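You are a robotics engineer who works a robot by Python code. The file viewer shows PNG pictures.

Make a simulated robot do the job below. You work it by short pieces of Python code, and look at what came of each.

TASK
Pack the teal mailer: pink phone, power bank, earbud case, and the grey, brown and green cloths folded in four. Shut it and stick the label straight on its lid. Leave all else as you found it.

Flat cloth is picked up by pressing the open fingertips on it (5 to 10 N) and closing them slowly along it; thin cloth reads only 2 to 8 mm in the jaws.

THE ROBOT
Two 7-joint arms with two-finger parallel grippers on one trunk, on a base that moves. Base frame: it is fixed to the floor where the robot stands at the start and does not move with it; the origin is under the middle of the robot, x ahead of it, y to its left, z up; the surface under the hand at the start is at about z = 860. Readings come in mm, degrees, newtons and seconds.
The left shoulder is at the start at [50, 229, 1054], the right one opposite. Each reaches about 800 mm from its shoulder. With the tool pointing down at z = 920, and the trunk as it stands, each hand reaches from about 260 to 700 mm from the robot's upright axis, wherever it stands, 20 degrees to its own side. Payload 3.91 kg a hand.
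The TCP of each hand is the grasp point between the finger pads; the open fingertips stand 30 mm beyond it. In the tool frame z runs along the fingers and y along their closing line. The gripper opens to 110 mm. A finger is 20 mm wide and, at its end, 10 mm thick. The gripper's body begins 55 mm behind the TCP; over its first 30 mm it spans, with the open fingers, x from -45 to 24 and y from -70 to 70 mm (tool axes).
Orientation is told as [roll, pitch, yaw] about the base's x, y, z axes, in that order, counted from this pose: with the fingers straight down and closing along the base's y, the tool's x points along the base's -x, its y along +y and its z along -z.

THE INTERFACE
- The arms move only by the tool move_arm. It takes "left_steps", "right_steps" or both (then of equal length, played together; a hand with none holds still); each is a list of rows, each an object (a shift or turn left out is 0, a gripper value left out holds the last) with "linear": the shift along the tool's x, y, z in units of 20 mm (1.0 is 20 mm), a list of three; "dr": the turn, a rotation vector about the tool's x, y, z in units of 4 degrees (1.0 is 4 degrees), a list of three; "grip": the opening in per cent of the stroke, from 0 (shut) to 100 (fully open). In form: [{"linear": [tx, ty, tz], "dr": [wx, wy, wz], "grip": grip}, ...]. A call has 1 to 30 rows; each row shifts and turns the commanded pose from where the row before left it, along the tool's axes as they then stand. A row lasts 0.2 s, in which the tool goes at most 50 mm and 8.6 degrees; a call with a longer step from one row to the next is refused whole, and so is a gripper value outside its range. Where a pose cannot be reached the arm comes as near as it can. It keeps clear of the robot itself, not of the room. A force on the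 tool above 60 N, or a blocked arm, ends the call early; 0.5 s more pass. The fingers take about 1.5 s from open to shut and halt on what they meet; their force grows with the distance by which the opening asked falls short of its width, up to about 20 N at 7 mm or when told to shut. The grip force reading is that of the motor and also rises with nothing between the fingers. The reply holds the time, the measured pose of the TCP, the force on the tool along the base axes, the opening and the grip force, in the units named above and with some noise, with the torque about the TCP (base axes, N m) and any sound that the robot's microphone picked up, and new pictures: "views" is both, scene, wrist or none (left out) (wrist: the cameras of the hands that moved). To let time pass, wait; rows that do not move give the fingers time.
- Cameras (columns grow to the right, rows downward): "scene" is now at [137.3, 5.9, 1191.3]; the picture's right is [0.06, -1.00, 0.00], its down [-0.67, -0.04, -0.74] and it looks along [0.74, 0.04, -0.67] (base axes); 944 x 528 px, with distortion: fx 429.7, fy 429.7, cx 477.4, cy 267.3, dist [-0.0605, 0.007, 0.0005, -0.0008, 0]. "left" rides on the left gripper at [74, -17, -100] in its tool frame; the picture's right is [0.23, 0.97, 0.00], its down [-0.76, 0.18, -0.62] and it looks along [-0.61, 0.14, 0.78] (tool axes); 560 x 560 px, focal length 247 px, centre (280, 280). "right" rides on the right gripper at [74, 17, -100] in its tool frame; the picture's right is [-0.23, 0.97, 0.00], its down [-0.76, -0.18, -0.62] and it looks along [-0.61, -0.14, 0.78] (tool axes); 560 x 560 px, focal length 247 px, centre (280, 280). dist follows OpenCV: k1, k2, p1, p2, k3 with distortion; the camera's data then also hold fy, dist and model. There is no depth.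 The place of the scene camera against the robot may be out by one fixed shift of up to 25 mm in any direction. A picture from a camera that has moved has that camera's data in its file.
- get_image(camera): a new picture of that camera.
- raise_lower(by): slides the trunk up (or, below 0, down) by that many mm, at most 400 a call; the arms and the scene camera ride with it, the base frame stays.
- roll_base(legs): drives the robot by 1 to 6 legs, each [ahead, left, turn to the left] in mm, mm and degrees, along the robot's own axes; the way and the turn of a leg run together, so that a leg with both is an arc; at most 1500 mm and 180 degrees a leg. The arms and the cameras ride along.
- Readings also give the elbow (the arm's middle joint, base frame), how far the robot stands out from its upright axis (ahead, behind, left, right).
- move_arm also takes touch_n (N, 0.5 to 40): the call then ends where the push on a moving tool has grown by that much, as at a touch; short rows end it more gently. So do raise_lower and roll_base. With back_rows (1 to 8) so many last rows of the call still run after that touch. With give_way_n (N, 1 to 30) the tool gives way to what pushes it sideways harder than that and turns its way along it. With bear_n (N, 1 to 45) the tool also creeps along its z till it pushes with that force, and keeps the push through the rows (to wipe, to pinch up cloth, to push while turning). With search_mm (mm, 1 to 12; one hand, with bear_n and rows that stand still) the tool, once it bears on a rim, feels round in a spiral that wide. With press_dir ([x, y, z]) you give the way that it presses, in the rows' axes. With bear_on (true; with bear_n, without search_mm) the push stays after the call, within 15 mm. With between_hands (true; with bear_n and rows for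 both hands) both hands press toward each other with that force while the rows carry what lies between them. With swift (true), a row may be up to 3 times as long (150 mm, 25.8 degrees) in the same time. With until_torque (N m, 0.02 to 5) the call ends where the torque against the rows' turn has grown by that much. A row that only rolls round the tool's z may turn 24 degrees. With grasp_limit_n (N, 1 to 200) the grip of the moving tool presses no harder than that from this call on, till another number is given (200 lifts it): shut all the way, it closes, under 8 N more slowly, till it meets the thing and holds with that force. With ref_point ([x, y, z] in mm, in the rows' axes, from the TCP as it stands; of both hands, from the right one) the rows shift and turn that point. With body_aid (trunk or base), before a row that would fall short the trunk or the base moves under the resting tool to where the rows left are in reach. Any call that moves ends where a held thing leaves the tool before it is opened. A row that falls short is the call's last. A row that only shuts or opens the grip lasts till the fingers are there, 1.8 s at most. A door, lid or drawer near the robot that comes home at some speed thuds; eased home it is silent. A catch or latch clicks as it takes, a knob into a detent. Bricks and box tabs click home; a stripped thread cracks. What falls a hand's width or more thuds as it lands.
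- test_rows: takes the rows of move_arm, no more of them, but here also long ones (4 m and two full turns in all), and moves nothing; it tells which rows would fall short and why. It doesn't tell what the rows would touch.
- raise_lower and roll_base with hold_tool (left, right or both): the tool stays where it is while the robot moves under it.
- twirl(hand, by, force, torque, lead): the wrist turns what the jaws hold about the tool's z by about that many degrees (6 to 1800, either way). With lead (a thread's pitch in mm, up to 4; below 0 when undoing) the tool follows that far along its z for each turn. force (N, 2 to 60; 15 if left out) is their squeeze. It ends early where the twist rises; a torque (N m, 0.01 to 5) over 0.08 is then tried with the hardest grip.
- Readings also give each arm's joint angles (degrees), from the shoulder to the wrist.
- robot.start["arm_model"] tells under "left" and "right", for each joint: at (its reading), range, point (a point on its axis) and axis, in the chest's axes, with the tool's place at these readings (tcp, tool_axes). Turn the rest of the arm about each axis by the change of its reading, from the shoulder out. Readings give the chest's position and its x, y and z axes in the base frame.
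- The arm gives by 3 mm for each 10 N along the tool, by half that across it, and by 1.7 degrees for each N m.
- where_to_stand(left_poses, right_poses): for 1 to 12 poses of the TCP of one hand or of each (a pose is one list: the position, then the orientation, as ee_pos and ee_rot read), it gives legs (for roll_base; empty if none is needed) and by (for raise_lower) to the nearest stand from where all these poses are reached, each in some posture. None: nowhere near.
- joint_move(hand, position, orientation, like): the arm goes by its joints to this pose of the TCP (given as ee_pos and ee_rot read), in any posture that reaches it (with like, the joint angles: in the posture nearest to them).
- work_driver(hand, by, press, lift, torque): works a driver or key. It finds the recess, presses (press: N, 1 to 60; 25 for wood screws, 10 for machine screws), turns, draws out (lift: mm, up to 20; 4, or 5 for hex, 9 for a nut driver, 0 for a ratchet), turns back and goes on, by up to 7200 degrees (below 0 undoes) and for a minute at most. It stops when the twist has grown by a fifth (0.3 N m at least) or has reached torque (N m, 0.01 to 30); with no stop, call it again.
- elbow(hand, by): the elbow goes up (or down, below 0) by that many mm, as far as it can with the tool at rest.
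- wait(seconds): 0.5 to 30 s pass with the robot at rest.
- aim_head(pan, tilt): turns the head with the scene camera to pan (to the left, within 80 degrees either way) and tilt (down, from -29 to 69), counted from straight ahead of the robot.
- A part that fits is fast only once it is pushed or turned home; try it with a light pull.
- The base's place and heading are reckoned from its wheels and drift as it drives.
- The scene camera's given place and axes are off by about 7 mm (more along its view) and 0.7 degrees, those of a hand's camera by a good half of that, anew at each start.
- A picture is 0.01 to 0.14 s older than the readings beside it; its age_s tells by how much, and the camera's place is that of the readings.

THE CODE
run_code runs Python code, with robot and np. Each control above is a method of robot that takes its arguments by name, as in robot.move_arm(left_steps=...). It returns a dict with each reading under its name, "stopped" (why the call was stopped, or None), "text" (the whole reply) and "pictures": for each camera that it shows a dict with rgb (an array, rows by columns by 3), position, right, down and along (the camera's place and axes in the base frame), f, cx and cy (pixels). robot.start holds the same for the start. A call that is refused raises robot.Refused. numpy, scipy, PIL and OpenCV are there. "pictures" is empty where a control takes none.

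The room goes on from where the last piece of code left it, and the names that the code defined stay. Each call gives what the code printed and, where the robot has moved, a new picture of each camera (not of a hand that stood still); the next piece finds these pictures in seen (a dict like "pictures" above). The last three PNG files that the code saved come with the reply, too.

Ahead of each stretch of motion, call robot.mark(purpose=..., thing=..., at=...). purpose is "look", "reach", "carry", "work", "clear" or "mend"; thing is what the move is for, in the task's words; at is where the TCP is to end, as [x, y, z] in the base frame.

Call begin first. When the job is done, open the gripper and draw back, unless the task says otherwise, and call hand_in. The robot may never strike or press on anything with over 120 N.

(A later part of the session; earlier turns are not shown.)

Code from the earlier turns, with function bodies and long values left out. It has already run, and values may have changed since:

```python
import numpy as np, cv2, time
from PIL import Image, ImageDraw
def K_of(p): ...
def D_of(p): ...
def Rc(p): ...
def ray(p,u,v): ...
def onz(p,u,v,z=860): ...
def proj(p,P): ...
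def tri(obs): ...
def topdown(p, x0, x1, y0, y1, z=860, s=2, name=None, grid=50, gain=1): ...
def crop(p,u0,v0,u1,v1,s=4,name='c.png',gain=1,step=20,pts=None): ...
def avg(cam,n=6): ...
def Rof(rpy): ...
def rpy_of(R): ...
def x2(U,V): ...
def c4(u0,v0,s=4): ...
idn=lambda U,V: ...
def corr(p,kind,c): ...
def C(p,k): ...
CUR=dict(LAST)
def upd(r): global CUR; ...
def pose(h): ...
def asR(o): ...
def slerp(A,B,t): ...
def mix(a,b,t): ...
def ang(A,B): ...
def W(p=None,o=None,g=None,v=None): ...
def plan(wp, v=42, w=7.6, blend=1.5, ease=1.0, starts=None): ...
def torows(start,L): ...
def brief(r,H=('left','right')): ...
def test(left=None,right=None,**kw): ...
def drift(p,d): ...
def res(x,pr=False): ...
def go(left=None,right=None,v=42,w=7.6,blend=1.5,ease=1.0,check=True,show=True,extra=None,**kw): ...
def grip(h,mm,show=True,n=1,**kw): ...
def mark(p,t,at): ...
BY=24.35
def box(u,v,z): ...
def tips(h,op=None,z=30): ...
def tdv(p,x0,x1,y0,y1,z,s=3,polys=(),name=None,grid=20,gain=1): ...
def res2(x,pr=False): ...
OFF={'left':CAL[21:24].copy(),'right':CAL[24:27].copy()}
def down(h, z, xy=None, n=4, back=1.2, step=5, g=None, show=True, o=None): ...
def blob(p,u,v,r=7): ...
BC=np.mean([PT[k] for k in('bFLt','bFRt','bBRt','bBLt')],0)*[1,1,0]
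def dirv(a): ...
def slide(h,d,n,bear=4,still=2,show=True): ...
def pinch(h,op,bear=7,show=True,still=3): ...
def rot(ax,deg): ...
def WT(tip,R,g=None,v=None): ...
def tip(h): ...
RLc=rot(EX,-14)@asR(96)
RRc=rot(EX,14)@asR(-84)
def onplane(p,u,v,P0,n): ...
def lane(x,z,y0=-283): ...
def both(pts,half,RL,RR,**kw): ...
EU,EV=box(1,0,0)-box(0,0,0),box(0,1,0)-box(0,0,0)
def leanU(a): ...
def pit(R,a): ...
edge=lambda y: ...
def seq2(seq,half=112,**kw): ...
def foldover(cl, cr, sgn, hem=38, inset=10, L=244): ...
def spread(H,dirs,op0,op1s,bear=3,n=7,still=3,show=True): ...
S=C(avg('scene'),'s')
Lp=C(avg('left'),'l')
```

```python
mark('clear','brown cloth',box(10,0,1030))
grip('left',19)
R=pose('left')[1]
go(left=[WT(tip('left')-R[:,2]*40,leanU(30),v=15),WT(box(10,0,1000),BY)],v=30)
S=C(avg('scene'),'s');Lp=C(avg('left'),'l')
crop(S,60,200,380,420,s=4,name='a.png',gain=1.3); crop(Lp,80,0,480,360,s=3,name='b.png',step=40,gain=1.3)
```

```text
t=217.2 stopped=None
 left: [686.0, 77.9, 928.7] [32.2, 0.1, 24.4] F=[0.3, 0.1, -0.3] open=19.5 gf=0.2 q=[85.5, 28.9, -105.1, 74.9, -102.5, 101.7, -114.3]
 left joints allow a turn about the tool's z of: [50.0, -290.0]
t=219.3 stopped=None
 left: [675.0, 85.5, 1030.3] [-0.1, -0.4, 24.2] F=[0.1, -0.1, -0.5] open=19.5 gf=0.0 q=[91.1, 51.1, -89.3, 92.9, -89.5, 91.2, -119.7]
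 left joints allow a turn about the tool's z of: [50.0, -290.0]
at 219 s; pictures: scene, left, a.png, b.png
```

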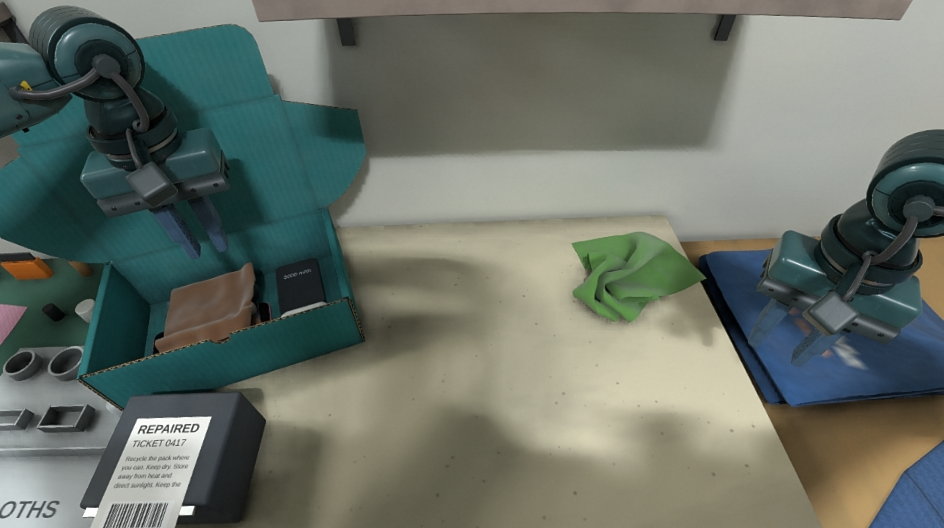

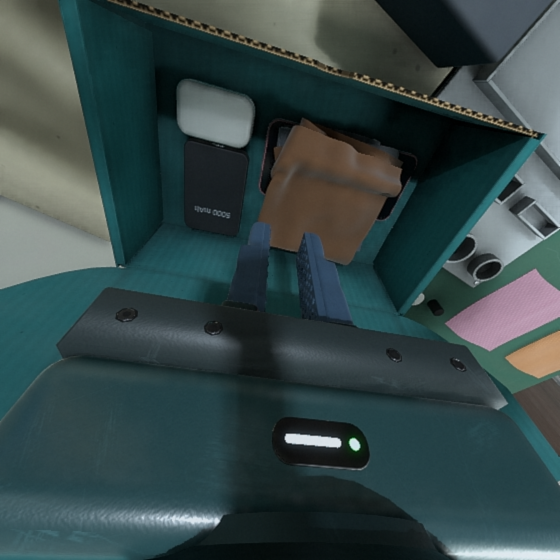

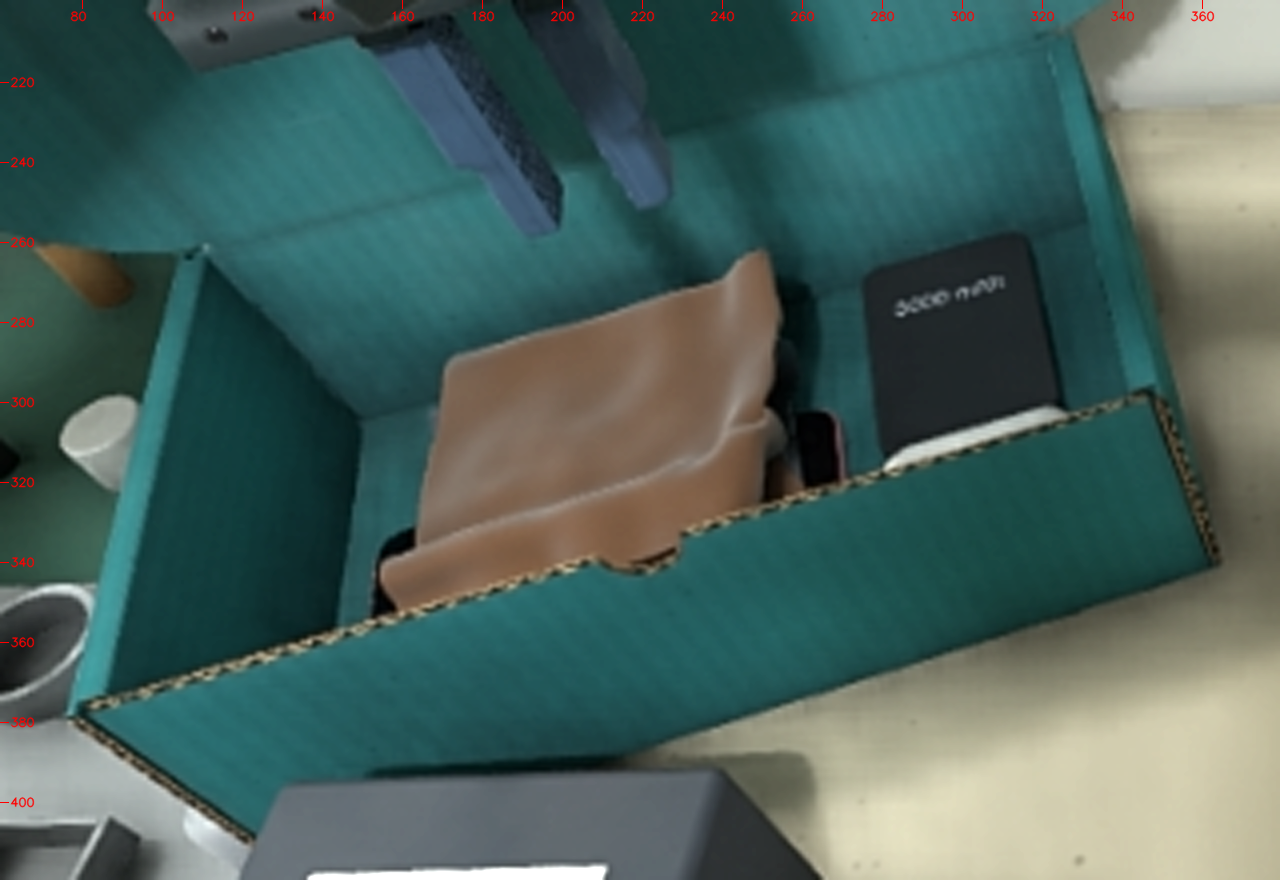

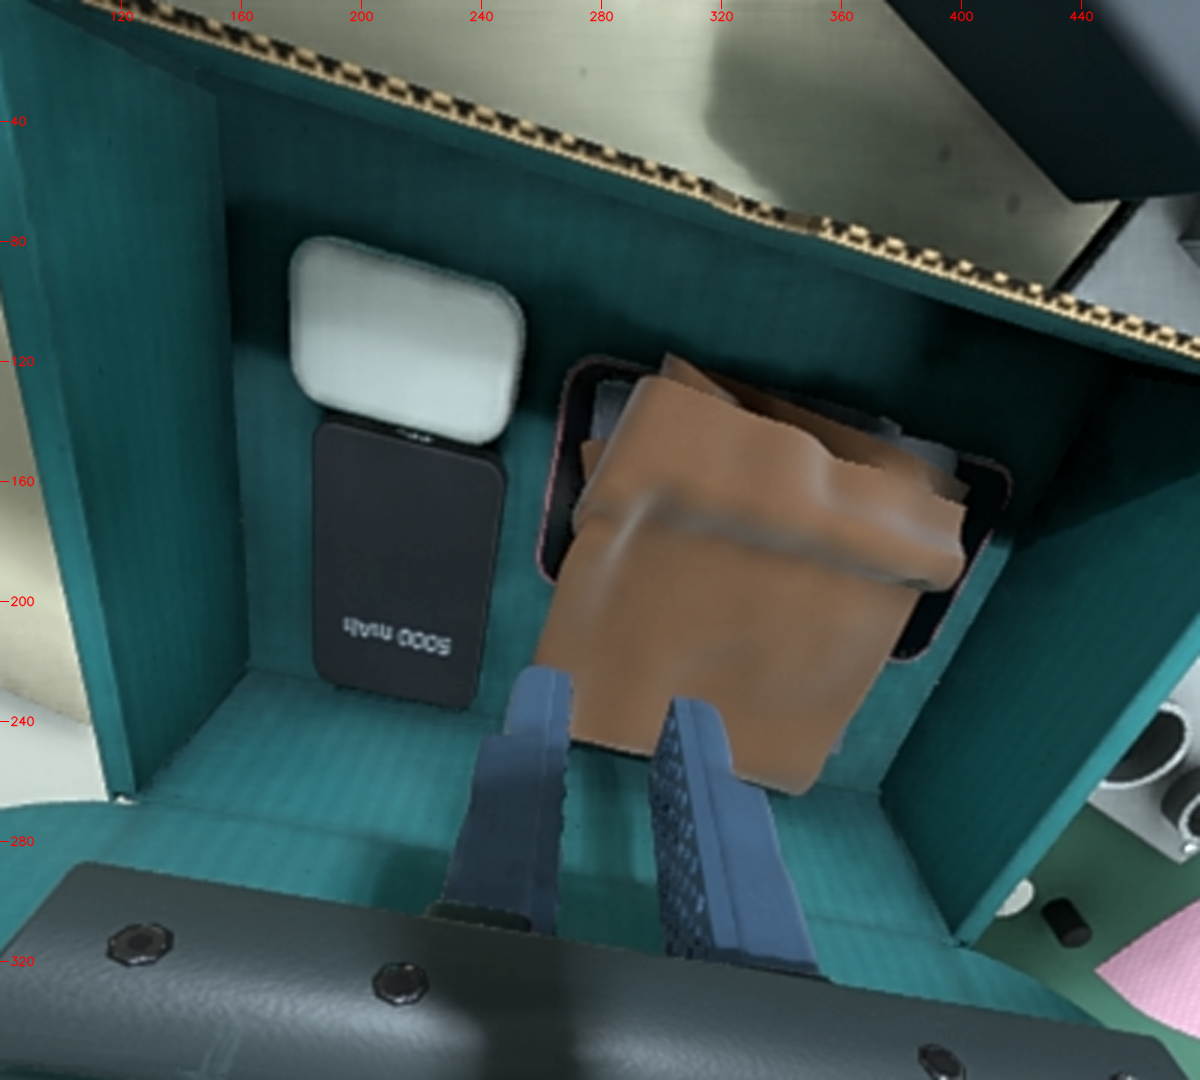

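```python
def uvz(X): d=np.array(X)-BC;return np.round([d@EU,d@EV,X[2]],1)
for n,a,b in [('farleft',(171.5,289),(347,264)),('lobeL',(155,341),(399,191)),('lobeR',(250,304),(273,171)),('ridge',(238,312),(297,166))]:
    X,e=tri([(S,*a),(Lp,*b)]);print(n,uvz(X),e)
for z in (900,910,920,930): print(z,uvz(onz(S,250,262,z)),uvz(onz(Lp,296,126,z)),uvz(onz(Lp,301,118,z)),uvz(onz(Lp,401,169,z)))
```

```text
farleft [-91.2  75.3 884.4] [0.8, 0.8]
lobeL [-98.7 -21.6 896.8] [0.2, 0.2]
lobeR [ 20.5 -14.3 906.5] [0.2, 0.2]
ridge [  3.4 -22.1 905.9] [1.8, 1.8]
900 [ 20.9  70.3 900. ] [  9.9 -50.  900. ] [  7.5 -56.  900. ] [-88.8 -40.1 900. ]
910 [ 24.2  59.  910. ] [ 10.7 -51.  910. ] [  8.5 -56.8 910. ] [-83.7 -41.5 910. ]
920 [ 27.6  47.7 920. ] [ 11.5 -52.  920. ] [  9.4 -57.5 920. ] [-78.7 -43.  920. ]
930 [ 31.   36.5 930. ] [ 12.4 -53.  930. ] [ 10.3 -58.3 930. ] [-73.6 -44.4 930. ]
at 219 s; pictures: none, as the robot has not moved
```

```python
S=C(avg('scene',10),'s');Rp=C(avg('right',10),'r')
crop(S,555,215,725,335,s=8,name='a.png',gain=1.2,step=10)
Image.fromarray(Rp['rgb']).save('b.png')
tdv(S,660,900,-600,-320,862,s=4,name='c.png',gain=1.2)
print(Rp['position'],Rp['along'])
```

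```text
[ 541.33 -486.03 1081.57] [ 0.45 -0.43 -0.78]
at 219 s; pictures: a.png, b.png, c.png
```

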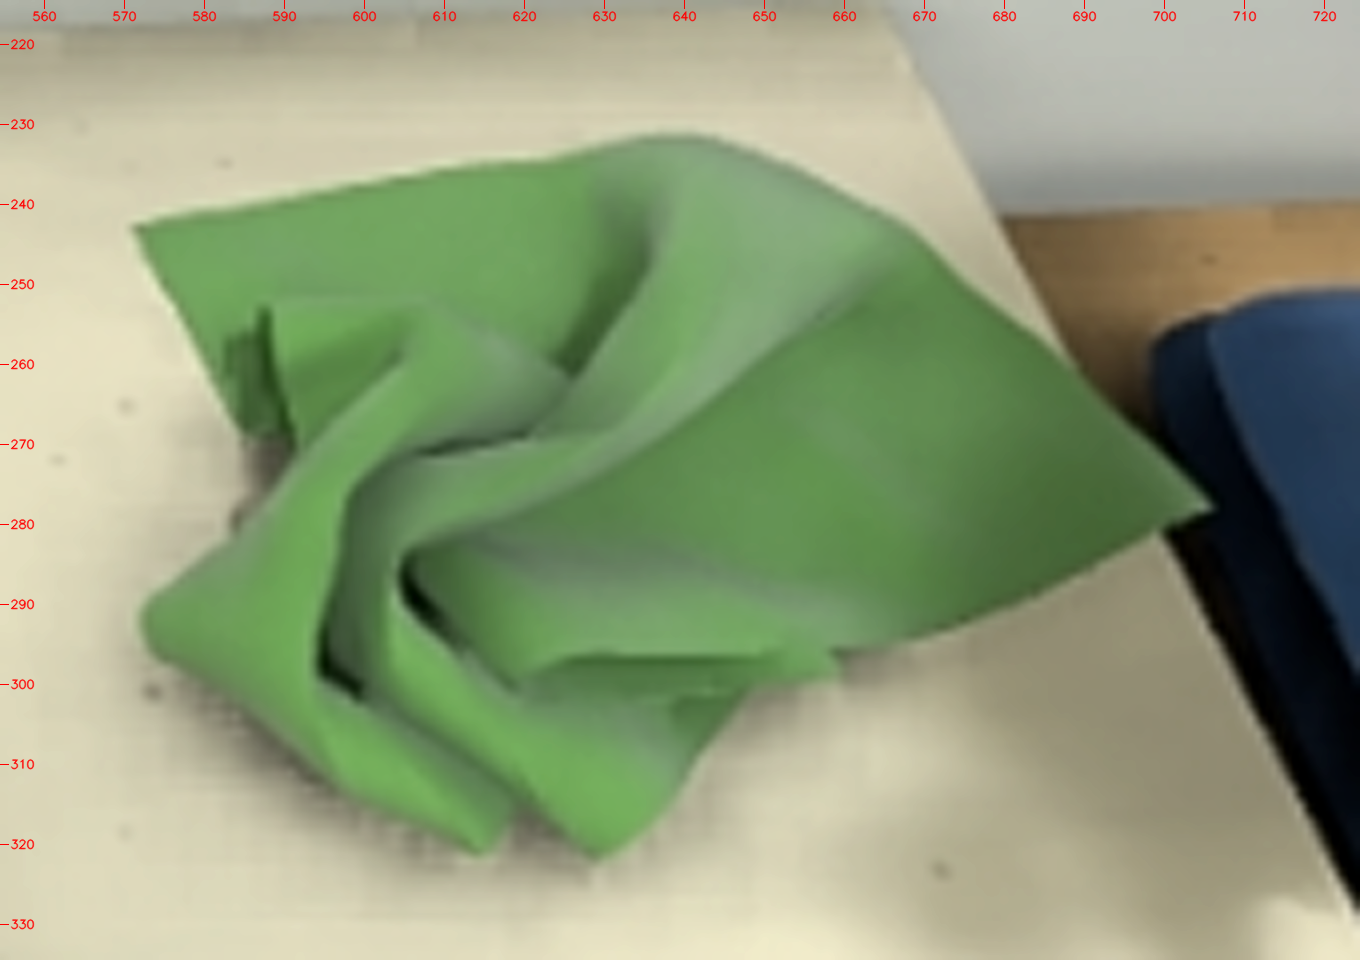

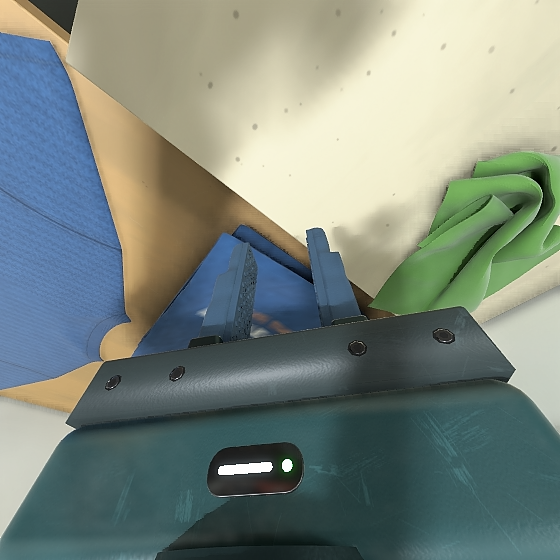

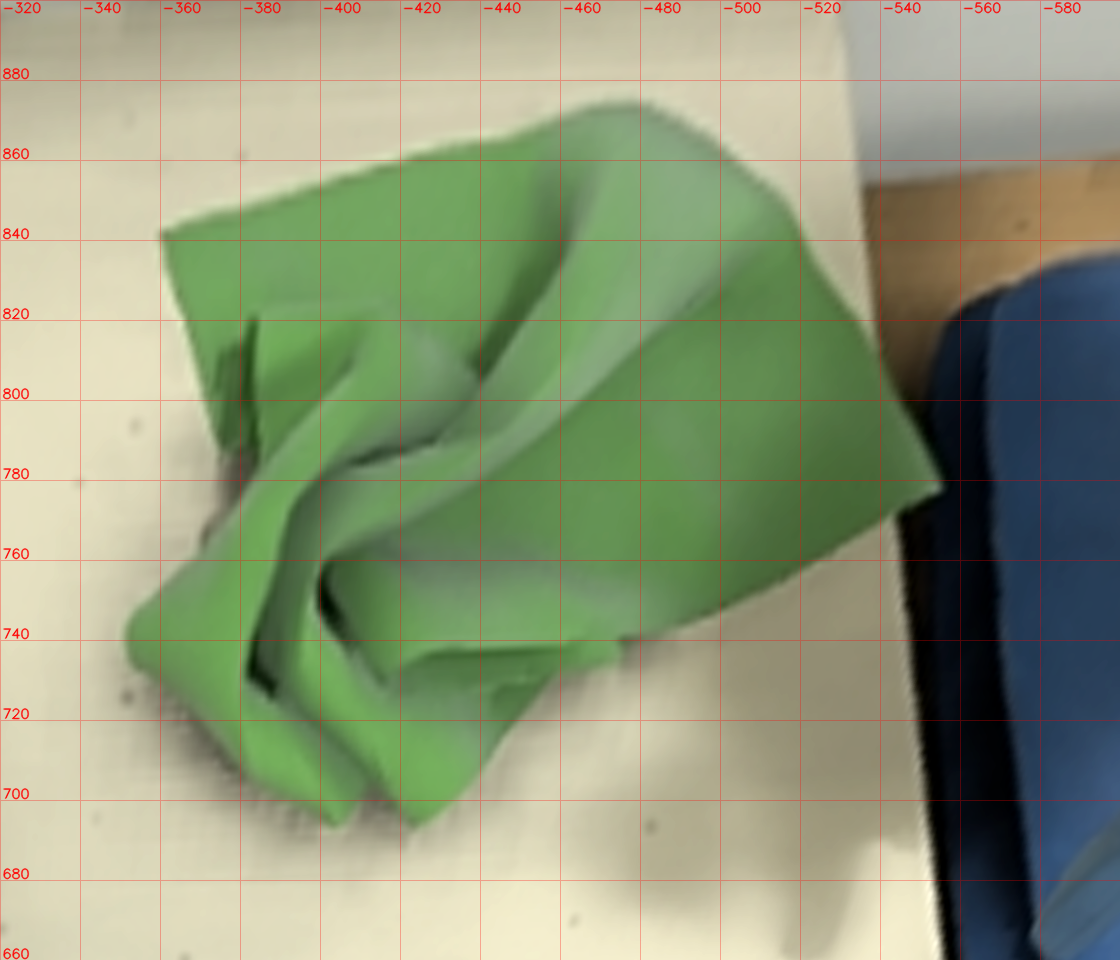

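```python
crop(Rp,350,130,560,330,s=6,name='a.png',gain=1.1,step=10)
X,e=tri([(S,706,278),(Rp,367.5,306)]);print('G1',X,e)
print(onz(S,571,243,857),onz(S,706,278,857))
r=robot.wait(seconds=0.5) if False else None
print({k:CUR[k] for k in CUR if 'chest' in k or 'robot' in k or 'trunk' in k or 'base' in k} if isinstance(CUR,dict) else CUR)
print(RLc,RRc)
```

```text
G1 [ 784.71 -560.98  852.83] [0.8, 0.8]
[ 846.5  -361.13  857.  ] [ 782.01 -558.8   857.  ]
{'trunk travel left (down, up)': [-428.0, 75.0], 'robot x, y, heading': [207.4, -236.9, 6.1], 'chest position': [206.7, -236.1, 1207.8], 'chest axes': [[0.9949, 0.1004, -0.0001], [-0.1004, 0.9949, 0.0001], [0.0001, -0.0001, 1.0]]}
[[ 0.1  -0.99  0.03]
 [-0.96 -0.1  -0.24]
 [ 0.24 -0.   -0.97]] [[-0.1   0.99 -0.03]
 [ 0.96  0.1   0.24]
 [ 0.24 -0.   -0.97]]
at 219 s; pictures: a.png
```

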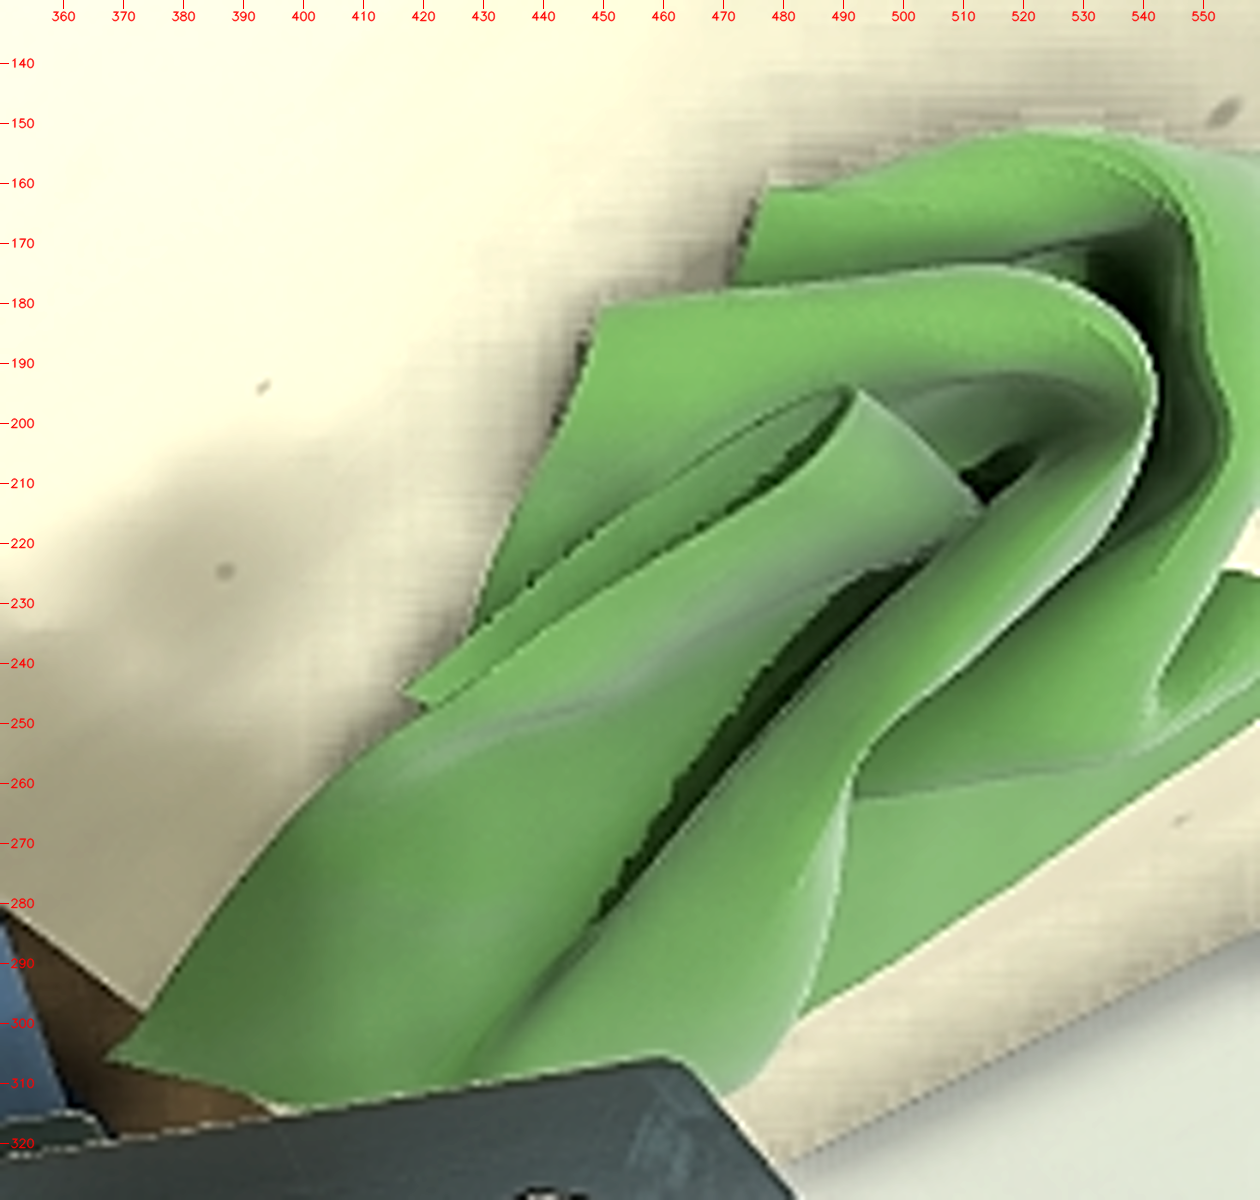

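```python
from scipy.interpolate import splprep,splev
print(CUR.get('right_elbow'),CUR.get('left_elbow'),[k for k in CUR])
P0=np.array([790,-507.])
ctrl=np.array([P0,[700,-500],[612,-452],[568,-350],[572,-225]])
tck,_=splprep(ctrl.T,s=0,k=3)
uu=np.linspace(0,1,400);path=np.array(splev(uu,tck)).T
sl=np.concatenate([[0],np.cumsum(np.linalg.norm(np.diff(path,axis=0),axis=1))])
th=np.radians(-87.);Lt=115;TH=[th]
for a,b in zip(path[:-1],path[1:]):
    d=b-a;th+=(-np.sin(th)*d[0]+np.cos(th)*d[1])/Lt;TH.append(th)
TH=np.degrees(TH);print(sl[-1],TH[::40],TH[-1])
y0=28
wpts=[W([*path[i],888],y0+TH[i]-TH[0]) for i in range(20,400,20)]+[W([*path[-1],888],y0+TH[-1]-TH[0])]
print(test(right=[W([770,-510,925],y0),W([*P0,890],y0)]+wpts)['text'])
```

```text
[390.0, -749.0, 1223.0] [419.0, 245.9, 1212.1] ['stopped', 'text', 'time', 'left_ee_pos', 'left_ee_rot', 'left_force', 'left_torque', 'left_opening', 'left_gripper_force', 'left_joint angles', 'left_elbow', 'right_ee_pos', 'right_ee_rot', 'right_force', 'right_torque', 'right_opening', 'right_gripper_force', 'right_joint angles', 'right_elbow', "left joints allow a turn about the tool's z of", 'trunk travel left (down, up)', 'robot x, y, heading', 'stands out', 'chest position', 'chest axes', 'head pan, tilt', 'pictures']
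430.7400336718217 [ -87.   -107.56 -128.23 -147.45 -165.04 -182.08 -199.28 -215.93 -230.89
 -243.42] -253.19829901882719
every row is in reach
at 219 s; pictures: scene
```

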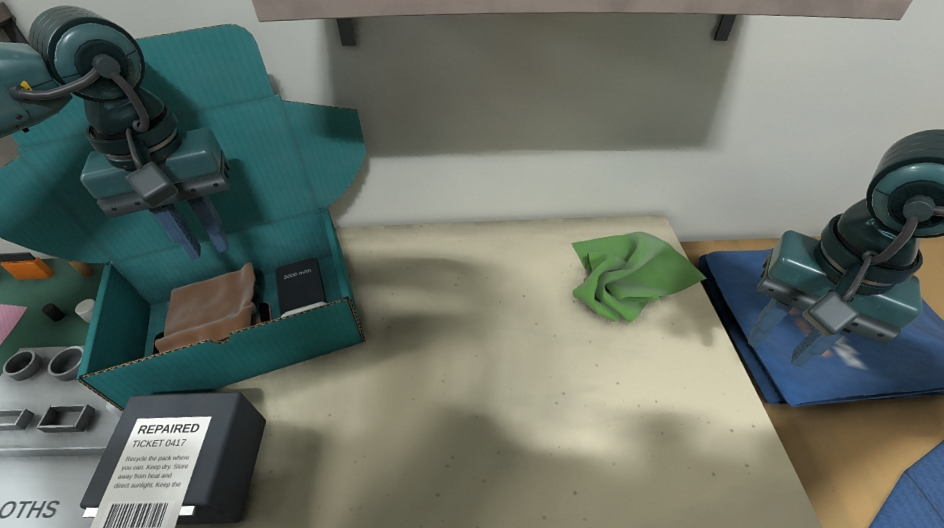

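```python
mark('reach','green cloth',[*P0,891])
r=go(right=[W([735,-520,945],15),W([785,-508,915],y0,v=25),W([*P0,891],y0,v=12)],v=38)
print(r['right_elbow'])
Rp=C(avg('right'),'r');crop(Rp,140,80,560,340,s=3,name='a.png',step=20)
```

```text
Traceback (most recent call last):
  File "code96", line 3, in <module>
    r=go(right=[W([735,-520,945],15),W([785,-508,915],y0,v=25),W([*P0,891],y0,v=12)],v=38)
  File "code13", line 6, in go
    if not t['text'].startswith('every row is in reach'): raise RuntimeError(t['text'])
                                                          ^^^^^^^^^^^^^^^^^^^^^^^^^^^^^
RuntimeError: right hand would fall short: row 10, 11 (row 10: joint 7 at its end (1 is at the shoulder); short by 16.0 mm and 2.0 degrees; another posture of the arm reaches the last pose; with body_aid the robot looks for a place from which the rows are in reach)
at 219 s; pictures: scene
```

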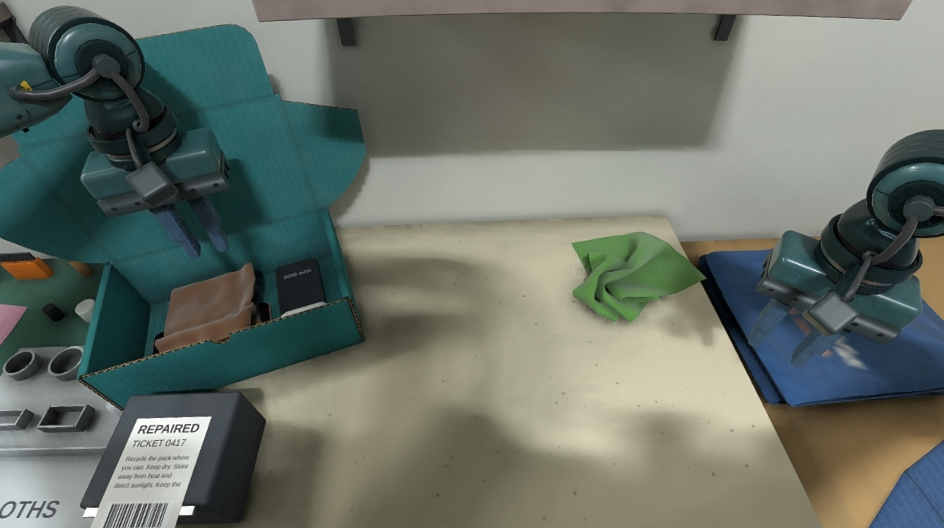

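```python
y0=10
mark('reach','green cloth',[*P0,891])
r=go(right=[W([735,-520,945],0),W([785,-508,915],y0,v=25),W([*P0,891],y0,v=12)],v=38)
print(r['right_elbow'])
Rp=C(avg('right'),'r');crop(Rp,140,80,560,340,s=3,name='a.png',step=20)
```

```text
t=221.7 stopped=None
 right: [790.4, -506.3, 889.7] [0.1, 0.1, 10.1] F=[0.1, 0.2, -0.4] open=33.5 gf=0.0 q=[87.8, 42.2, -112.0, 67.5, -82.1, 67.7, -160.3]
 right joints allow a turn about the tool's z of: [340.0, -10.0]
[539.0, -628.1, 1191.1]
at 222 s; pictures: scene, right, a.png
```

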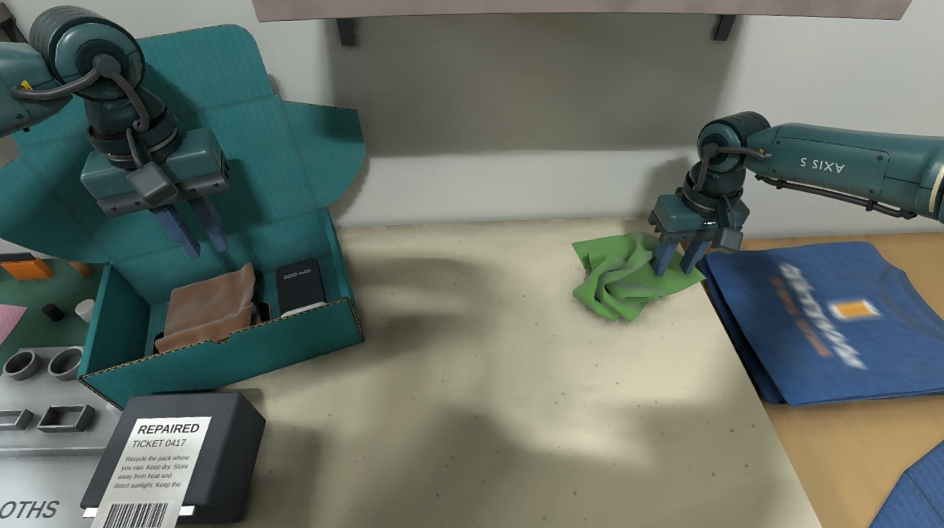

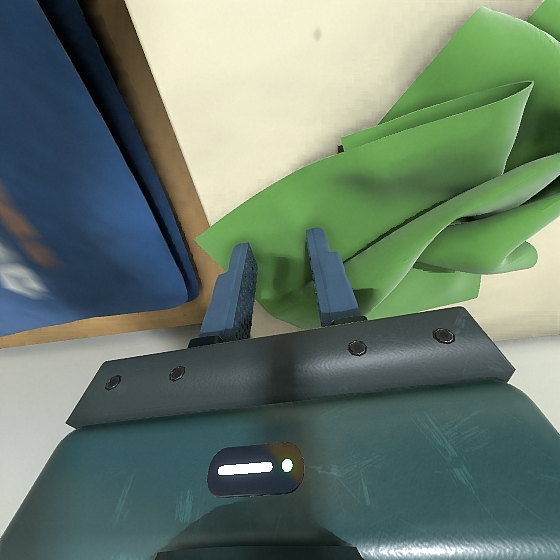

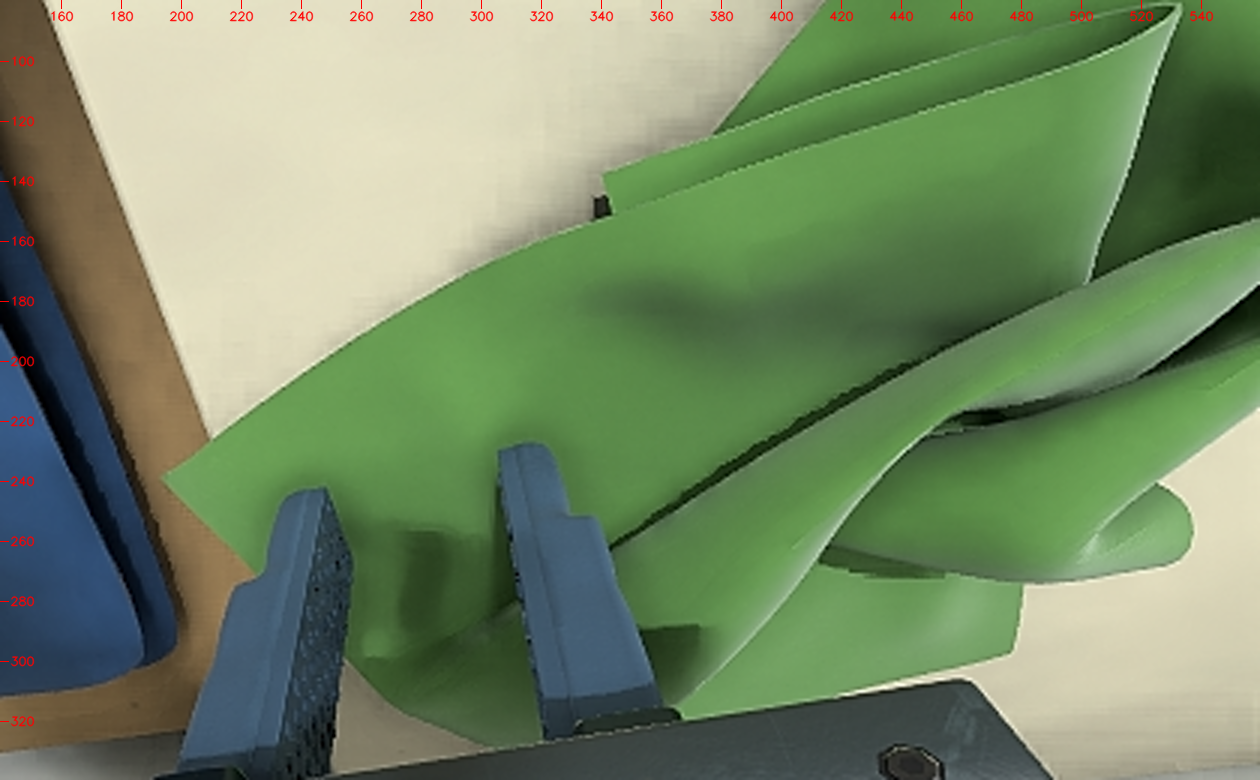

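```python
def pslide(h,wps,bear=6,still=3,v=22,w=7.6,ease=1.5,show=True):
    P,st=plan({h:wps},v=v,w=w,blend=0.5,ease=ease);rows=[{'linear':[0,0,0]}]*still+torows(st[h],P[h])
    assert len(rows)<=30,len(rows)
    t=robot.test_rows(**{h+'_steps':rows})['text'];assert t.startswith('every row'),t
    r=upd(robot.move_arm(**{h+'_steps':rows},bear_n=bear))
    if show: brief(r,[h])
    return r
z=pose('right')[0][2]
mark('work','green cloth',[*path[220],887])
r=pslide('right',[W([*path[i],z],y0+TH[i]-TH[0]) for i in range(20,221,20)])
S=C(avg('scene'),'s');tdv(S,520,900,-600,-220,862,s=2.6,name='a.png',gain=1.2)
```

```text
t=225.8 stopped=None
 right: [588.8, -416.3, 888.5] [0.0, 0.0, -93.4] F=[0.8, -1.6, 6.7] open=33.5 gf=0.0 q=[86.9, 54.6, -112.9, 120.3, -105.1, 69.2, -11.9]
 right joints allow a turn about the tool's z of: [180.0, -160.0]
at 226 s; pictures: scene, right, a.png
```

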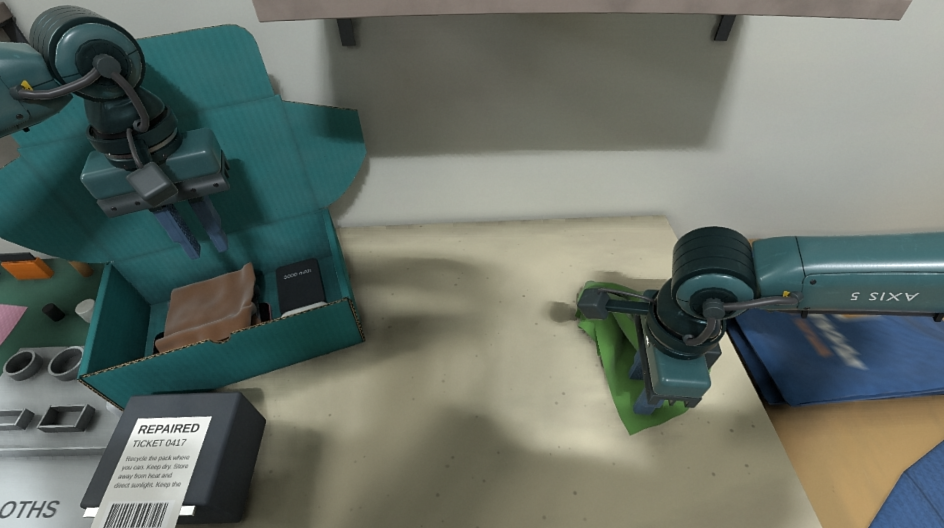

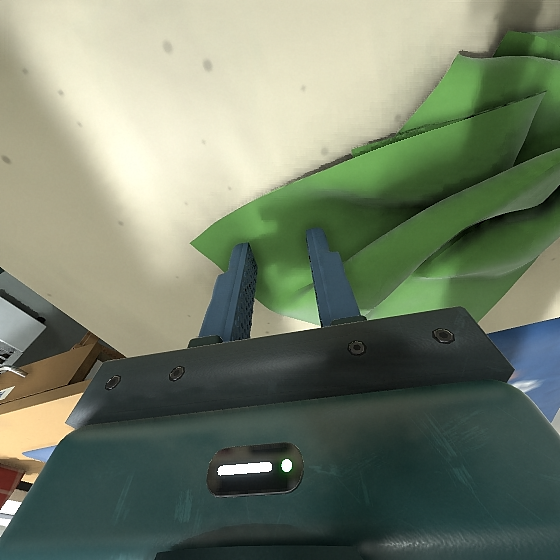

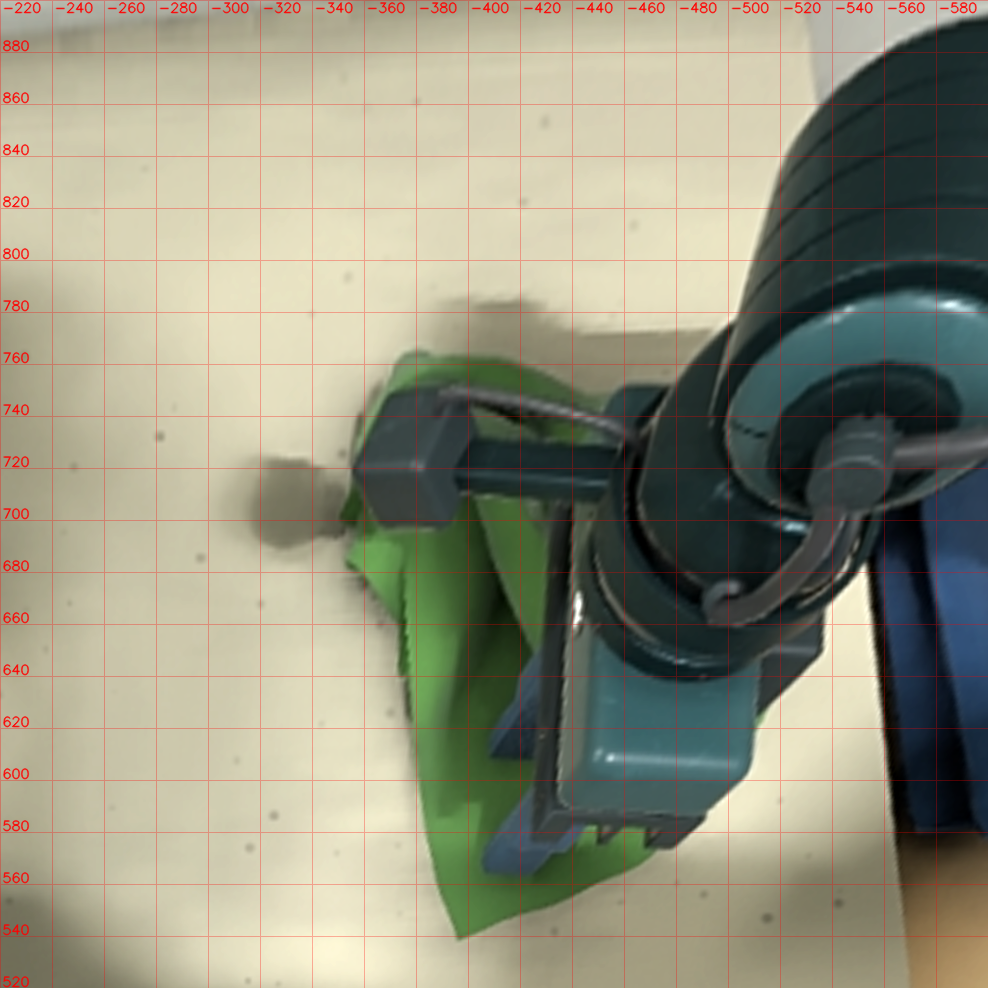

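```python
z=pose('right')[0][2]
mark('work','green cloth',[*path[-1],887])
r=pslide('right',[W([*path[i],z],y0+TH[i]-TH[0]) for i in list(range(240,400,20))+[399]],still=0)
S=C(avg('scene'),'s');tdv(S,460,840,-540,-120,862,s=2.4,name='a.png',gain=1.2)
```

```text
t=228.5 stopped=None
 right: [571.6, -225.1, 888.5] [-0.1, 0.2, -156.6] F=[-0.1, -1.6, 7.3] open=33.3 gf=0.1 q=[76.9, 20.6, -100.2, 106.8, -106.4, 79.5, 71.1]
 right joints allow a turn about the tool's z of: [120.0, -240.0]
at 229 s; pictures: scene, right, a.png
```

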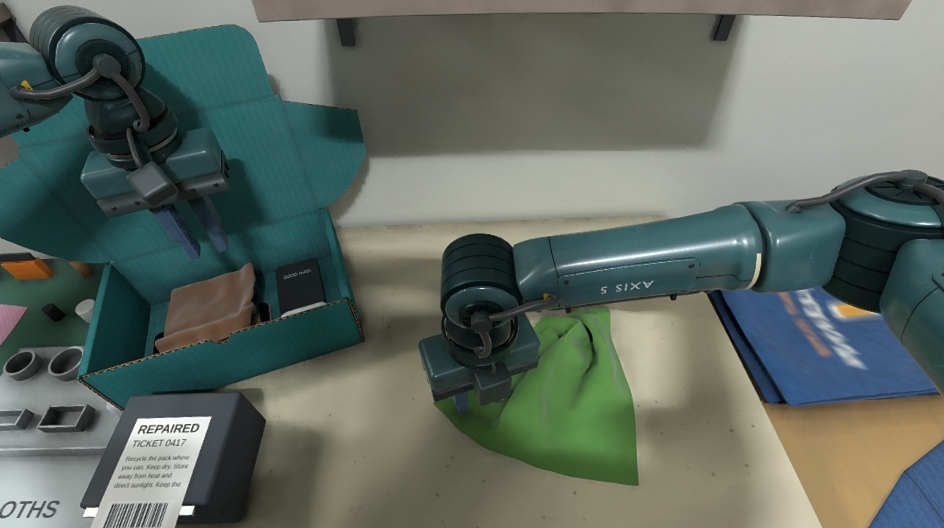

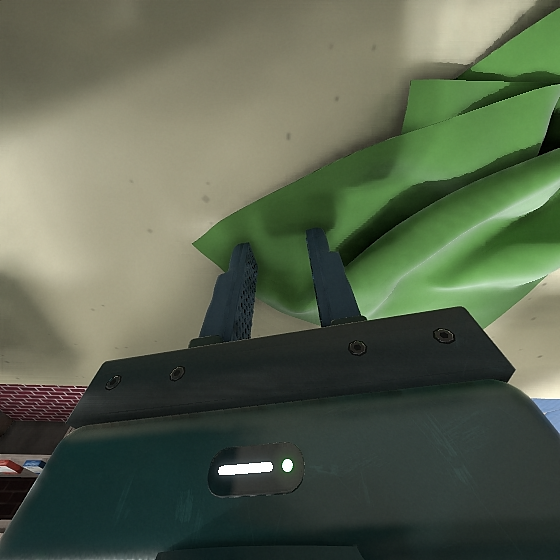

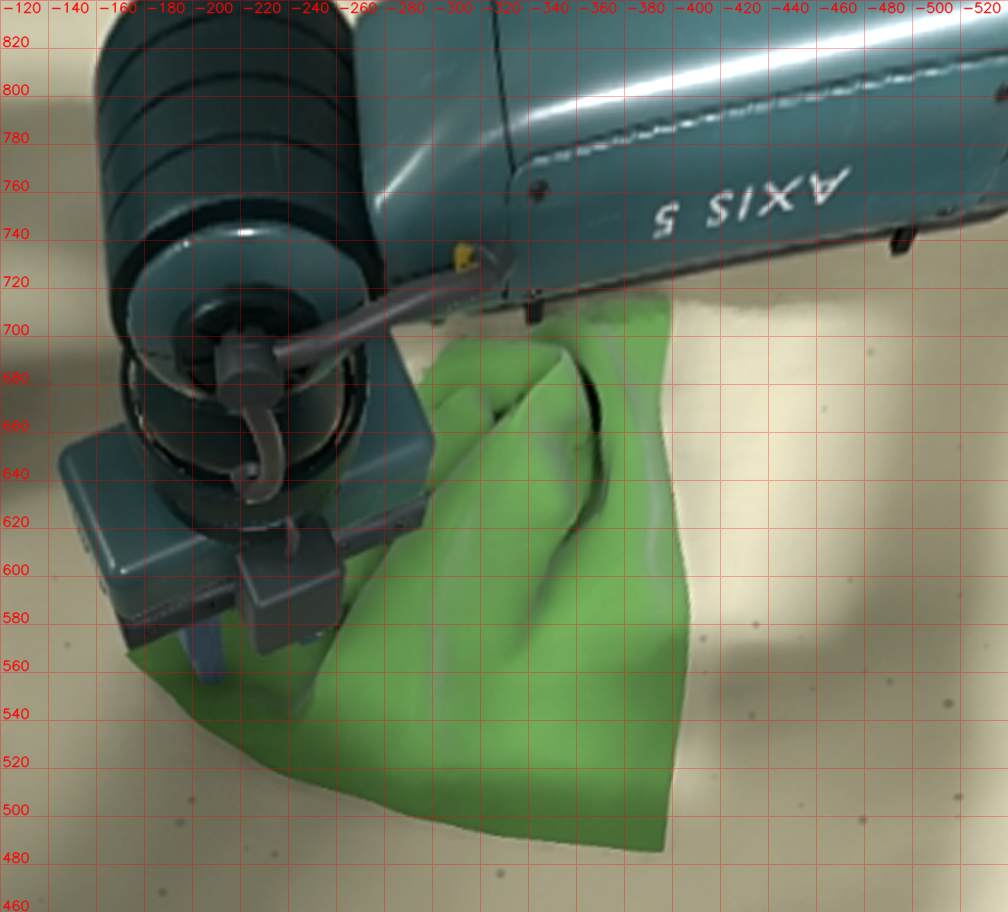

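```python
S=C(avg('scene',8),'s');Rp=C(avg('right',4),'r')
crop(S,415,380,495,460,s=8,name='a.png',gain=1.4,step=10);crop(S,580,420,660,500,s=8,name='b.png',gain=1.4,step=10)
print('G1',onz(Rp,192,242,858),onz(S,434,402.5,858),tri([(Rp,192,242),(S,434,402.5)]))
for q in [(230,213),(270,189),(222,270)]:
    d=onz(Rp,*q,858)-onz(Rp,192,242,858);print(q,np.round(d,1),np.degrees(np.arctan2(d[1],d[0])))
print('G2',onz(S,638,486,858))
for q in [(636,430),(590,480)]:
    d=onz(S,*q,858)-onz(S,638,486,858);print(q,np.round(d,1),np.degrees(np.arctan2(d[1],d[0])))
```

```text
G1 [ 566.45 -173.4   858.  ] [ 569.51 -173.22  858.  ] (array([ 568.19, -173.89,  860.75]), [0.3, 0.3])
(230, 213) [ 22.7 -21.9   0. ] -43.94843064929253
(270, 189) [ 39.9 -42.2   0. ] -46.583034041885405
(222, 270) [-18.1 -18.7   0. ] -134.15804027421692
G2 [ 485.31 -397.36  858.  ]
(636, 430) [60.5 -9.   0. ] -8.456728461615919
(590, 480) [ 4.6 50.1  0. ] 84.74277825116877
at 229 s; pictures: a.png, b.png
```

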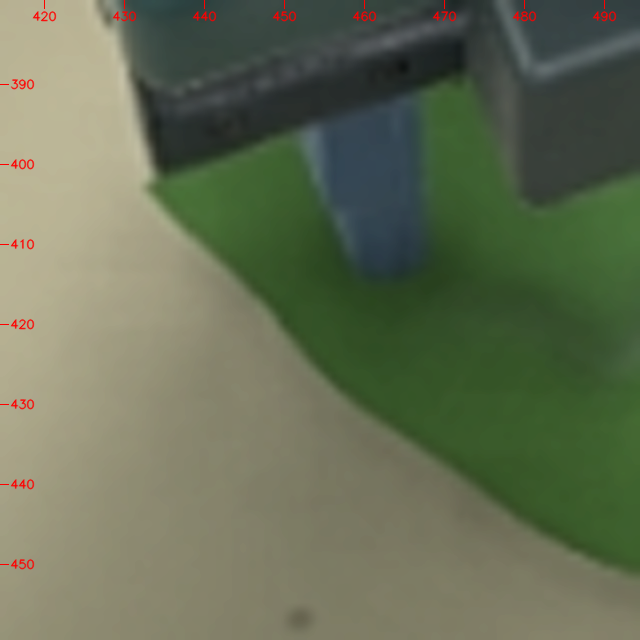

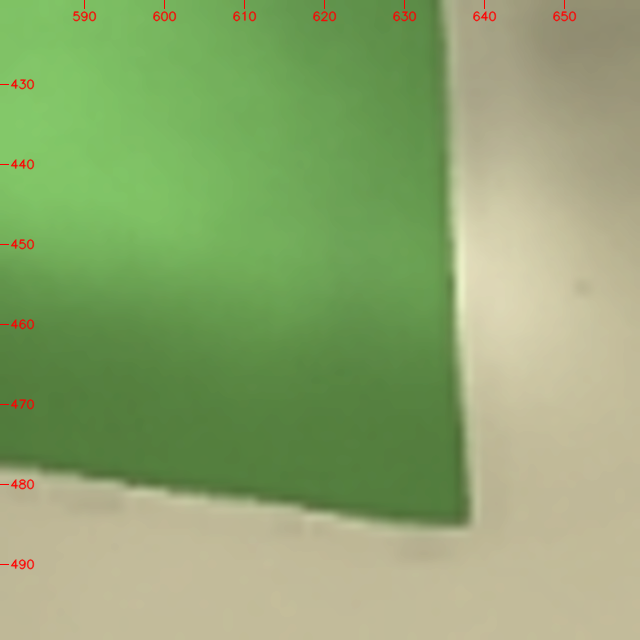

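```python
G1=np.array([567.5,-173.5,0]);G2=np.array([485.5,-397.3,0])
TR=G2+24*dirv(-7)+9*dirv(84)-OFF['right']*[1,1,0]
TL=G1+24*dirv(-45)+9*dirv(-135)-OFF['left']*[1,1,0]
print(TR,TL)
p=pose('right')[0]
mark('reach','green cloth',TR+[0,0,902])
r=go(right=[W(p+[-3,-6,38],-152,v=22),W([520,-365,935],-105,g=30),W(TR+[0,0,903],-97,v=20)],
     left=[W([640,35,1030],28,g=30),W([595,-60,1010],38),W([585,-160,950],45)],v=36)
S=C(avg('scene',4),'s');Rp=C(avg('right',3),'r');Lp=C(avg('left',3),'l')
crop(Rp,180,150,400,330,s=5,name='a.png',gain=1.2,step=10);crop(Lp,160,120,380,300,s=5,name='b.png',gain=1.2,step=10)
```

```text
[ 510.66 -390.13    0.  ] [ 577.88 -198.16    0.  ]
t=231.6 stopped=None
 left: [584.8, -160.4, 950.3] [-0.2, 0.2, 45.0] F=[0.0, 0.1, -0.3] open=30.4 gf=0.1 q=[82.4, 23.5, -94.5, 108.1, -98.9, 84.7, -55.5]
 right: [511.1, -389.3, 901.1] [-0.1, -0.4, -97.0] F=[0.4, 0.3, -0.2] open=29.6 gf=0.0 q=[81.9, 53.7, -109.8, 135.1, -112.5, 75.8, 7.9]
 left joints allow a turn about the tool's z of: [110.0, -230.0]
 right joints allow a turn about the tool's z of: [170.0, -190.0]
at 232 s; pictures: scene, right, left, a.png, b.png
```

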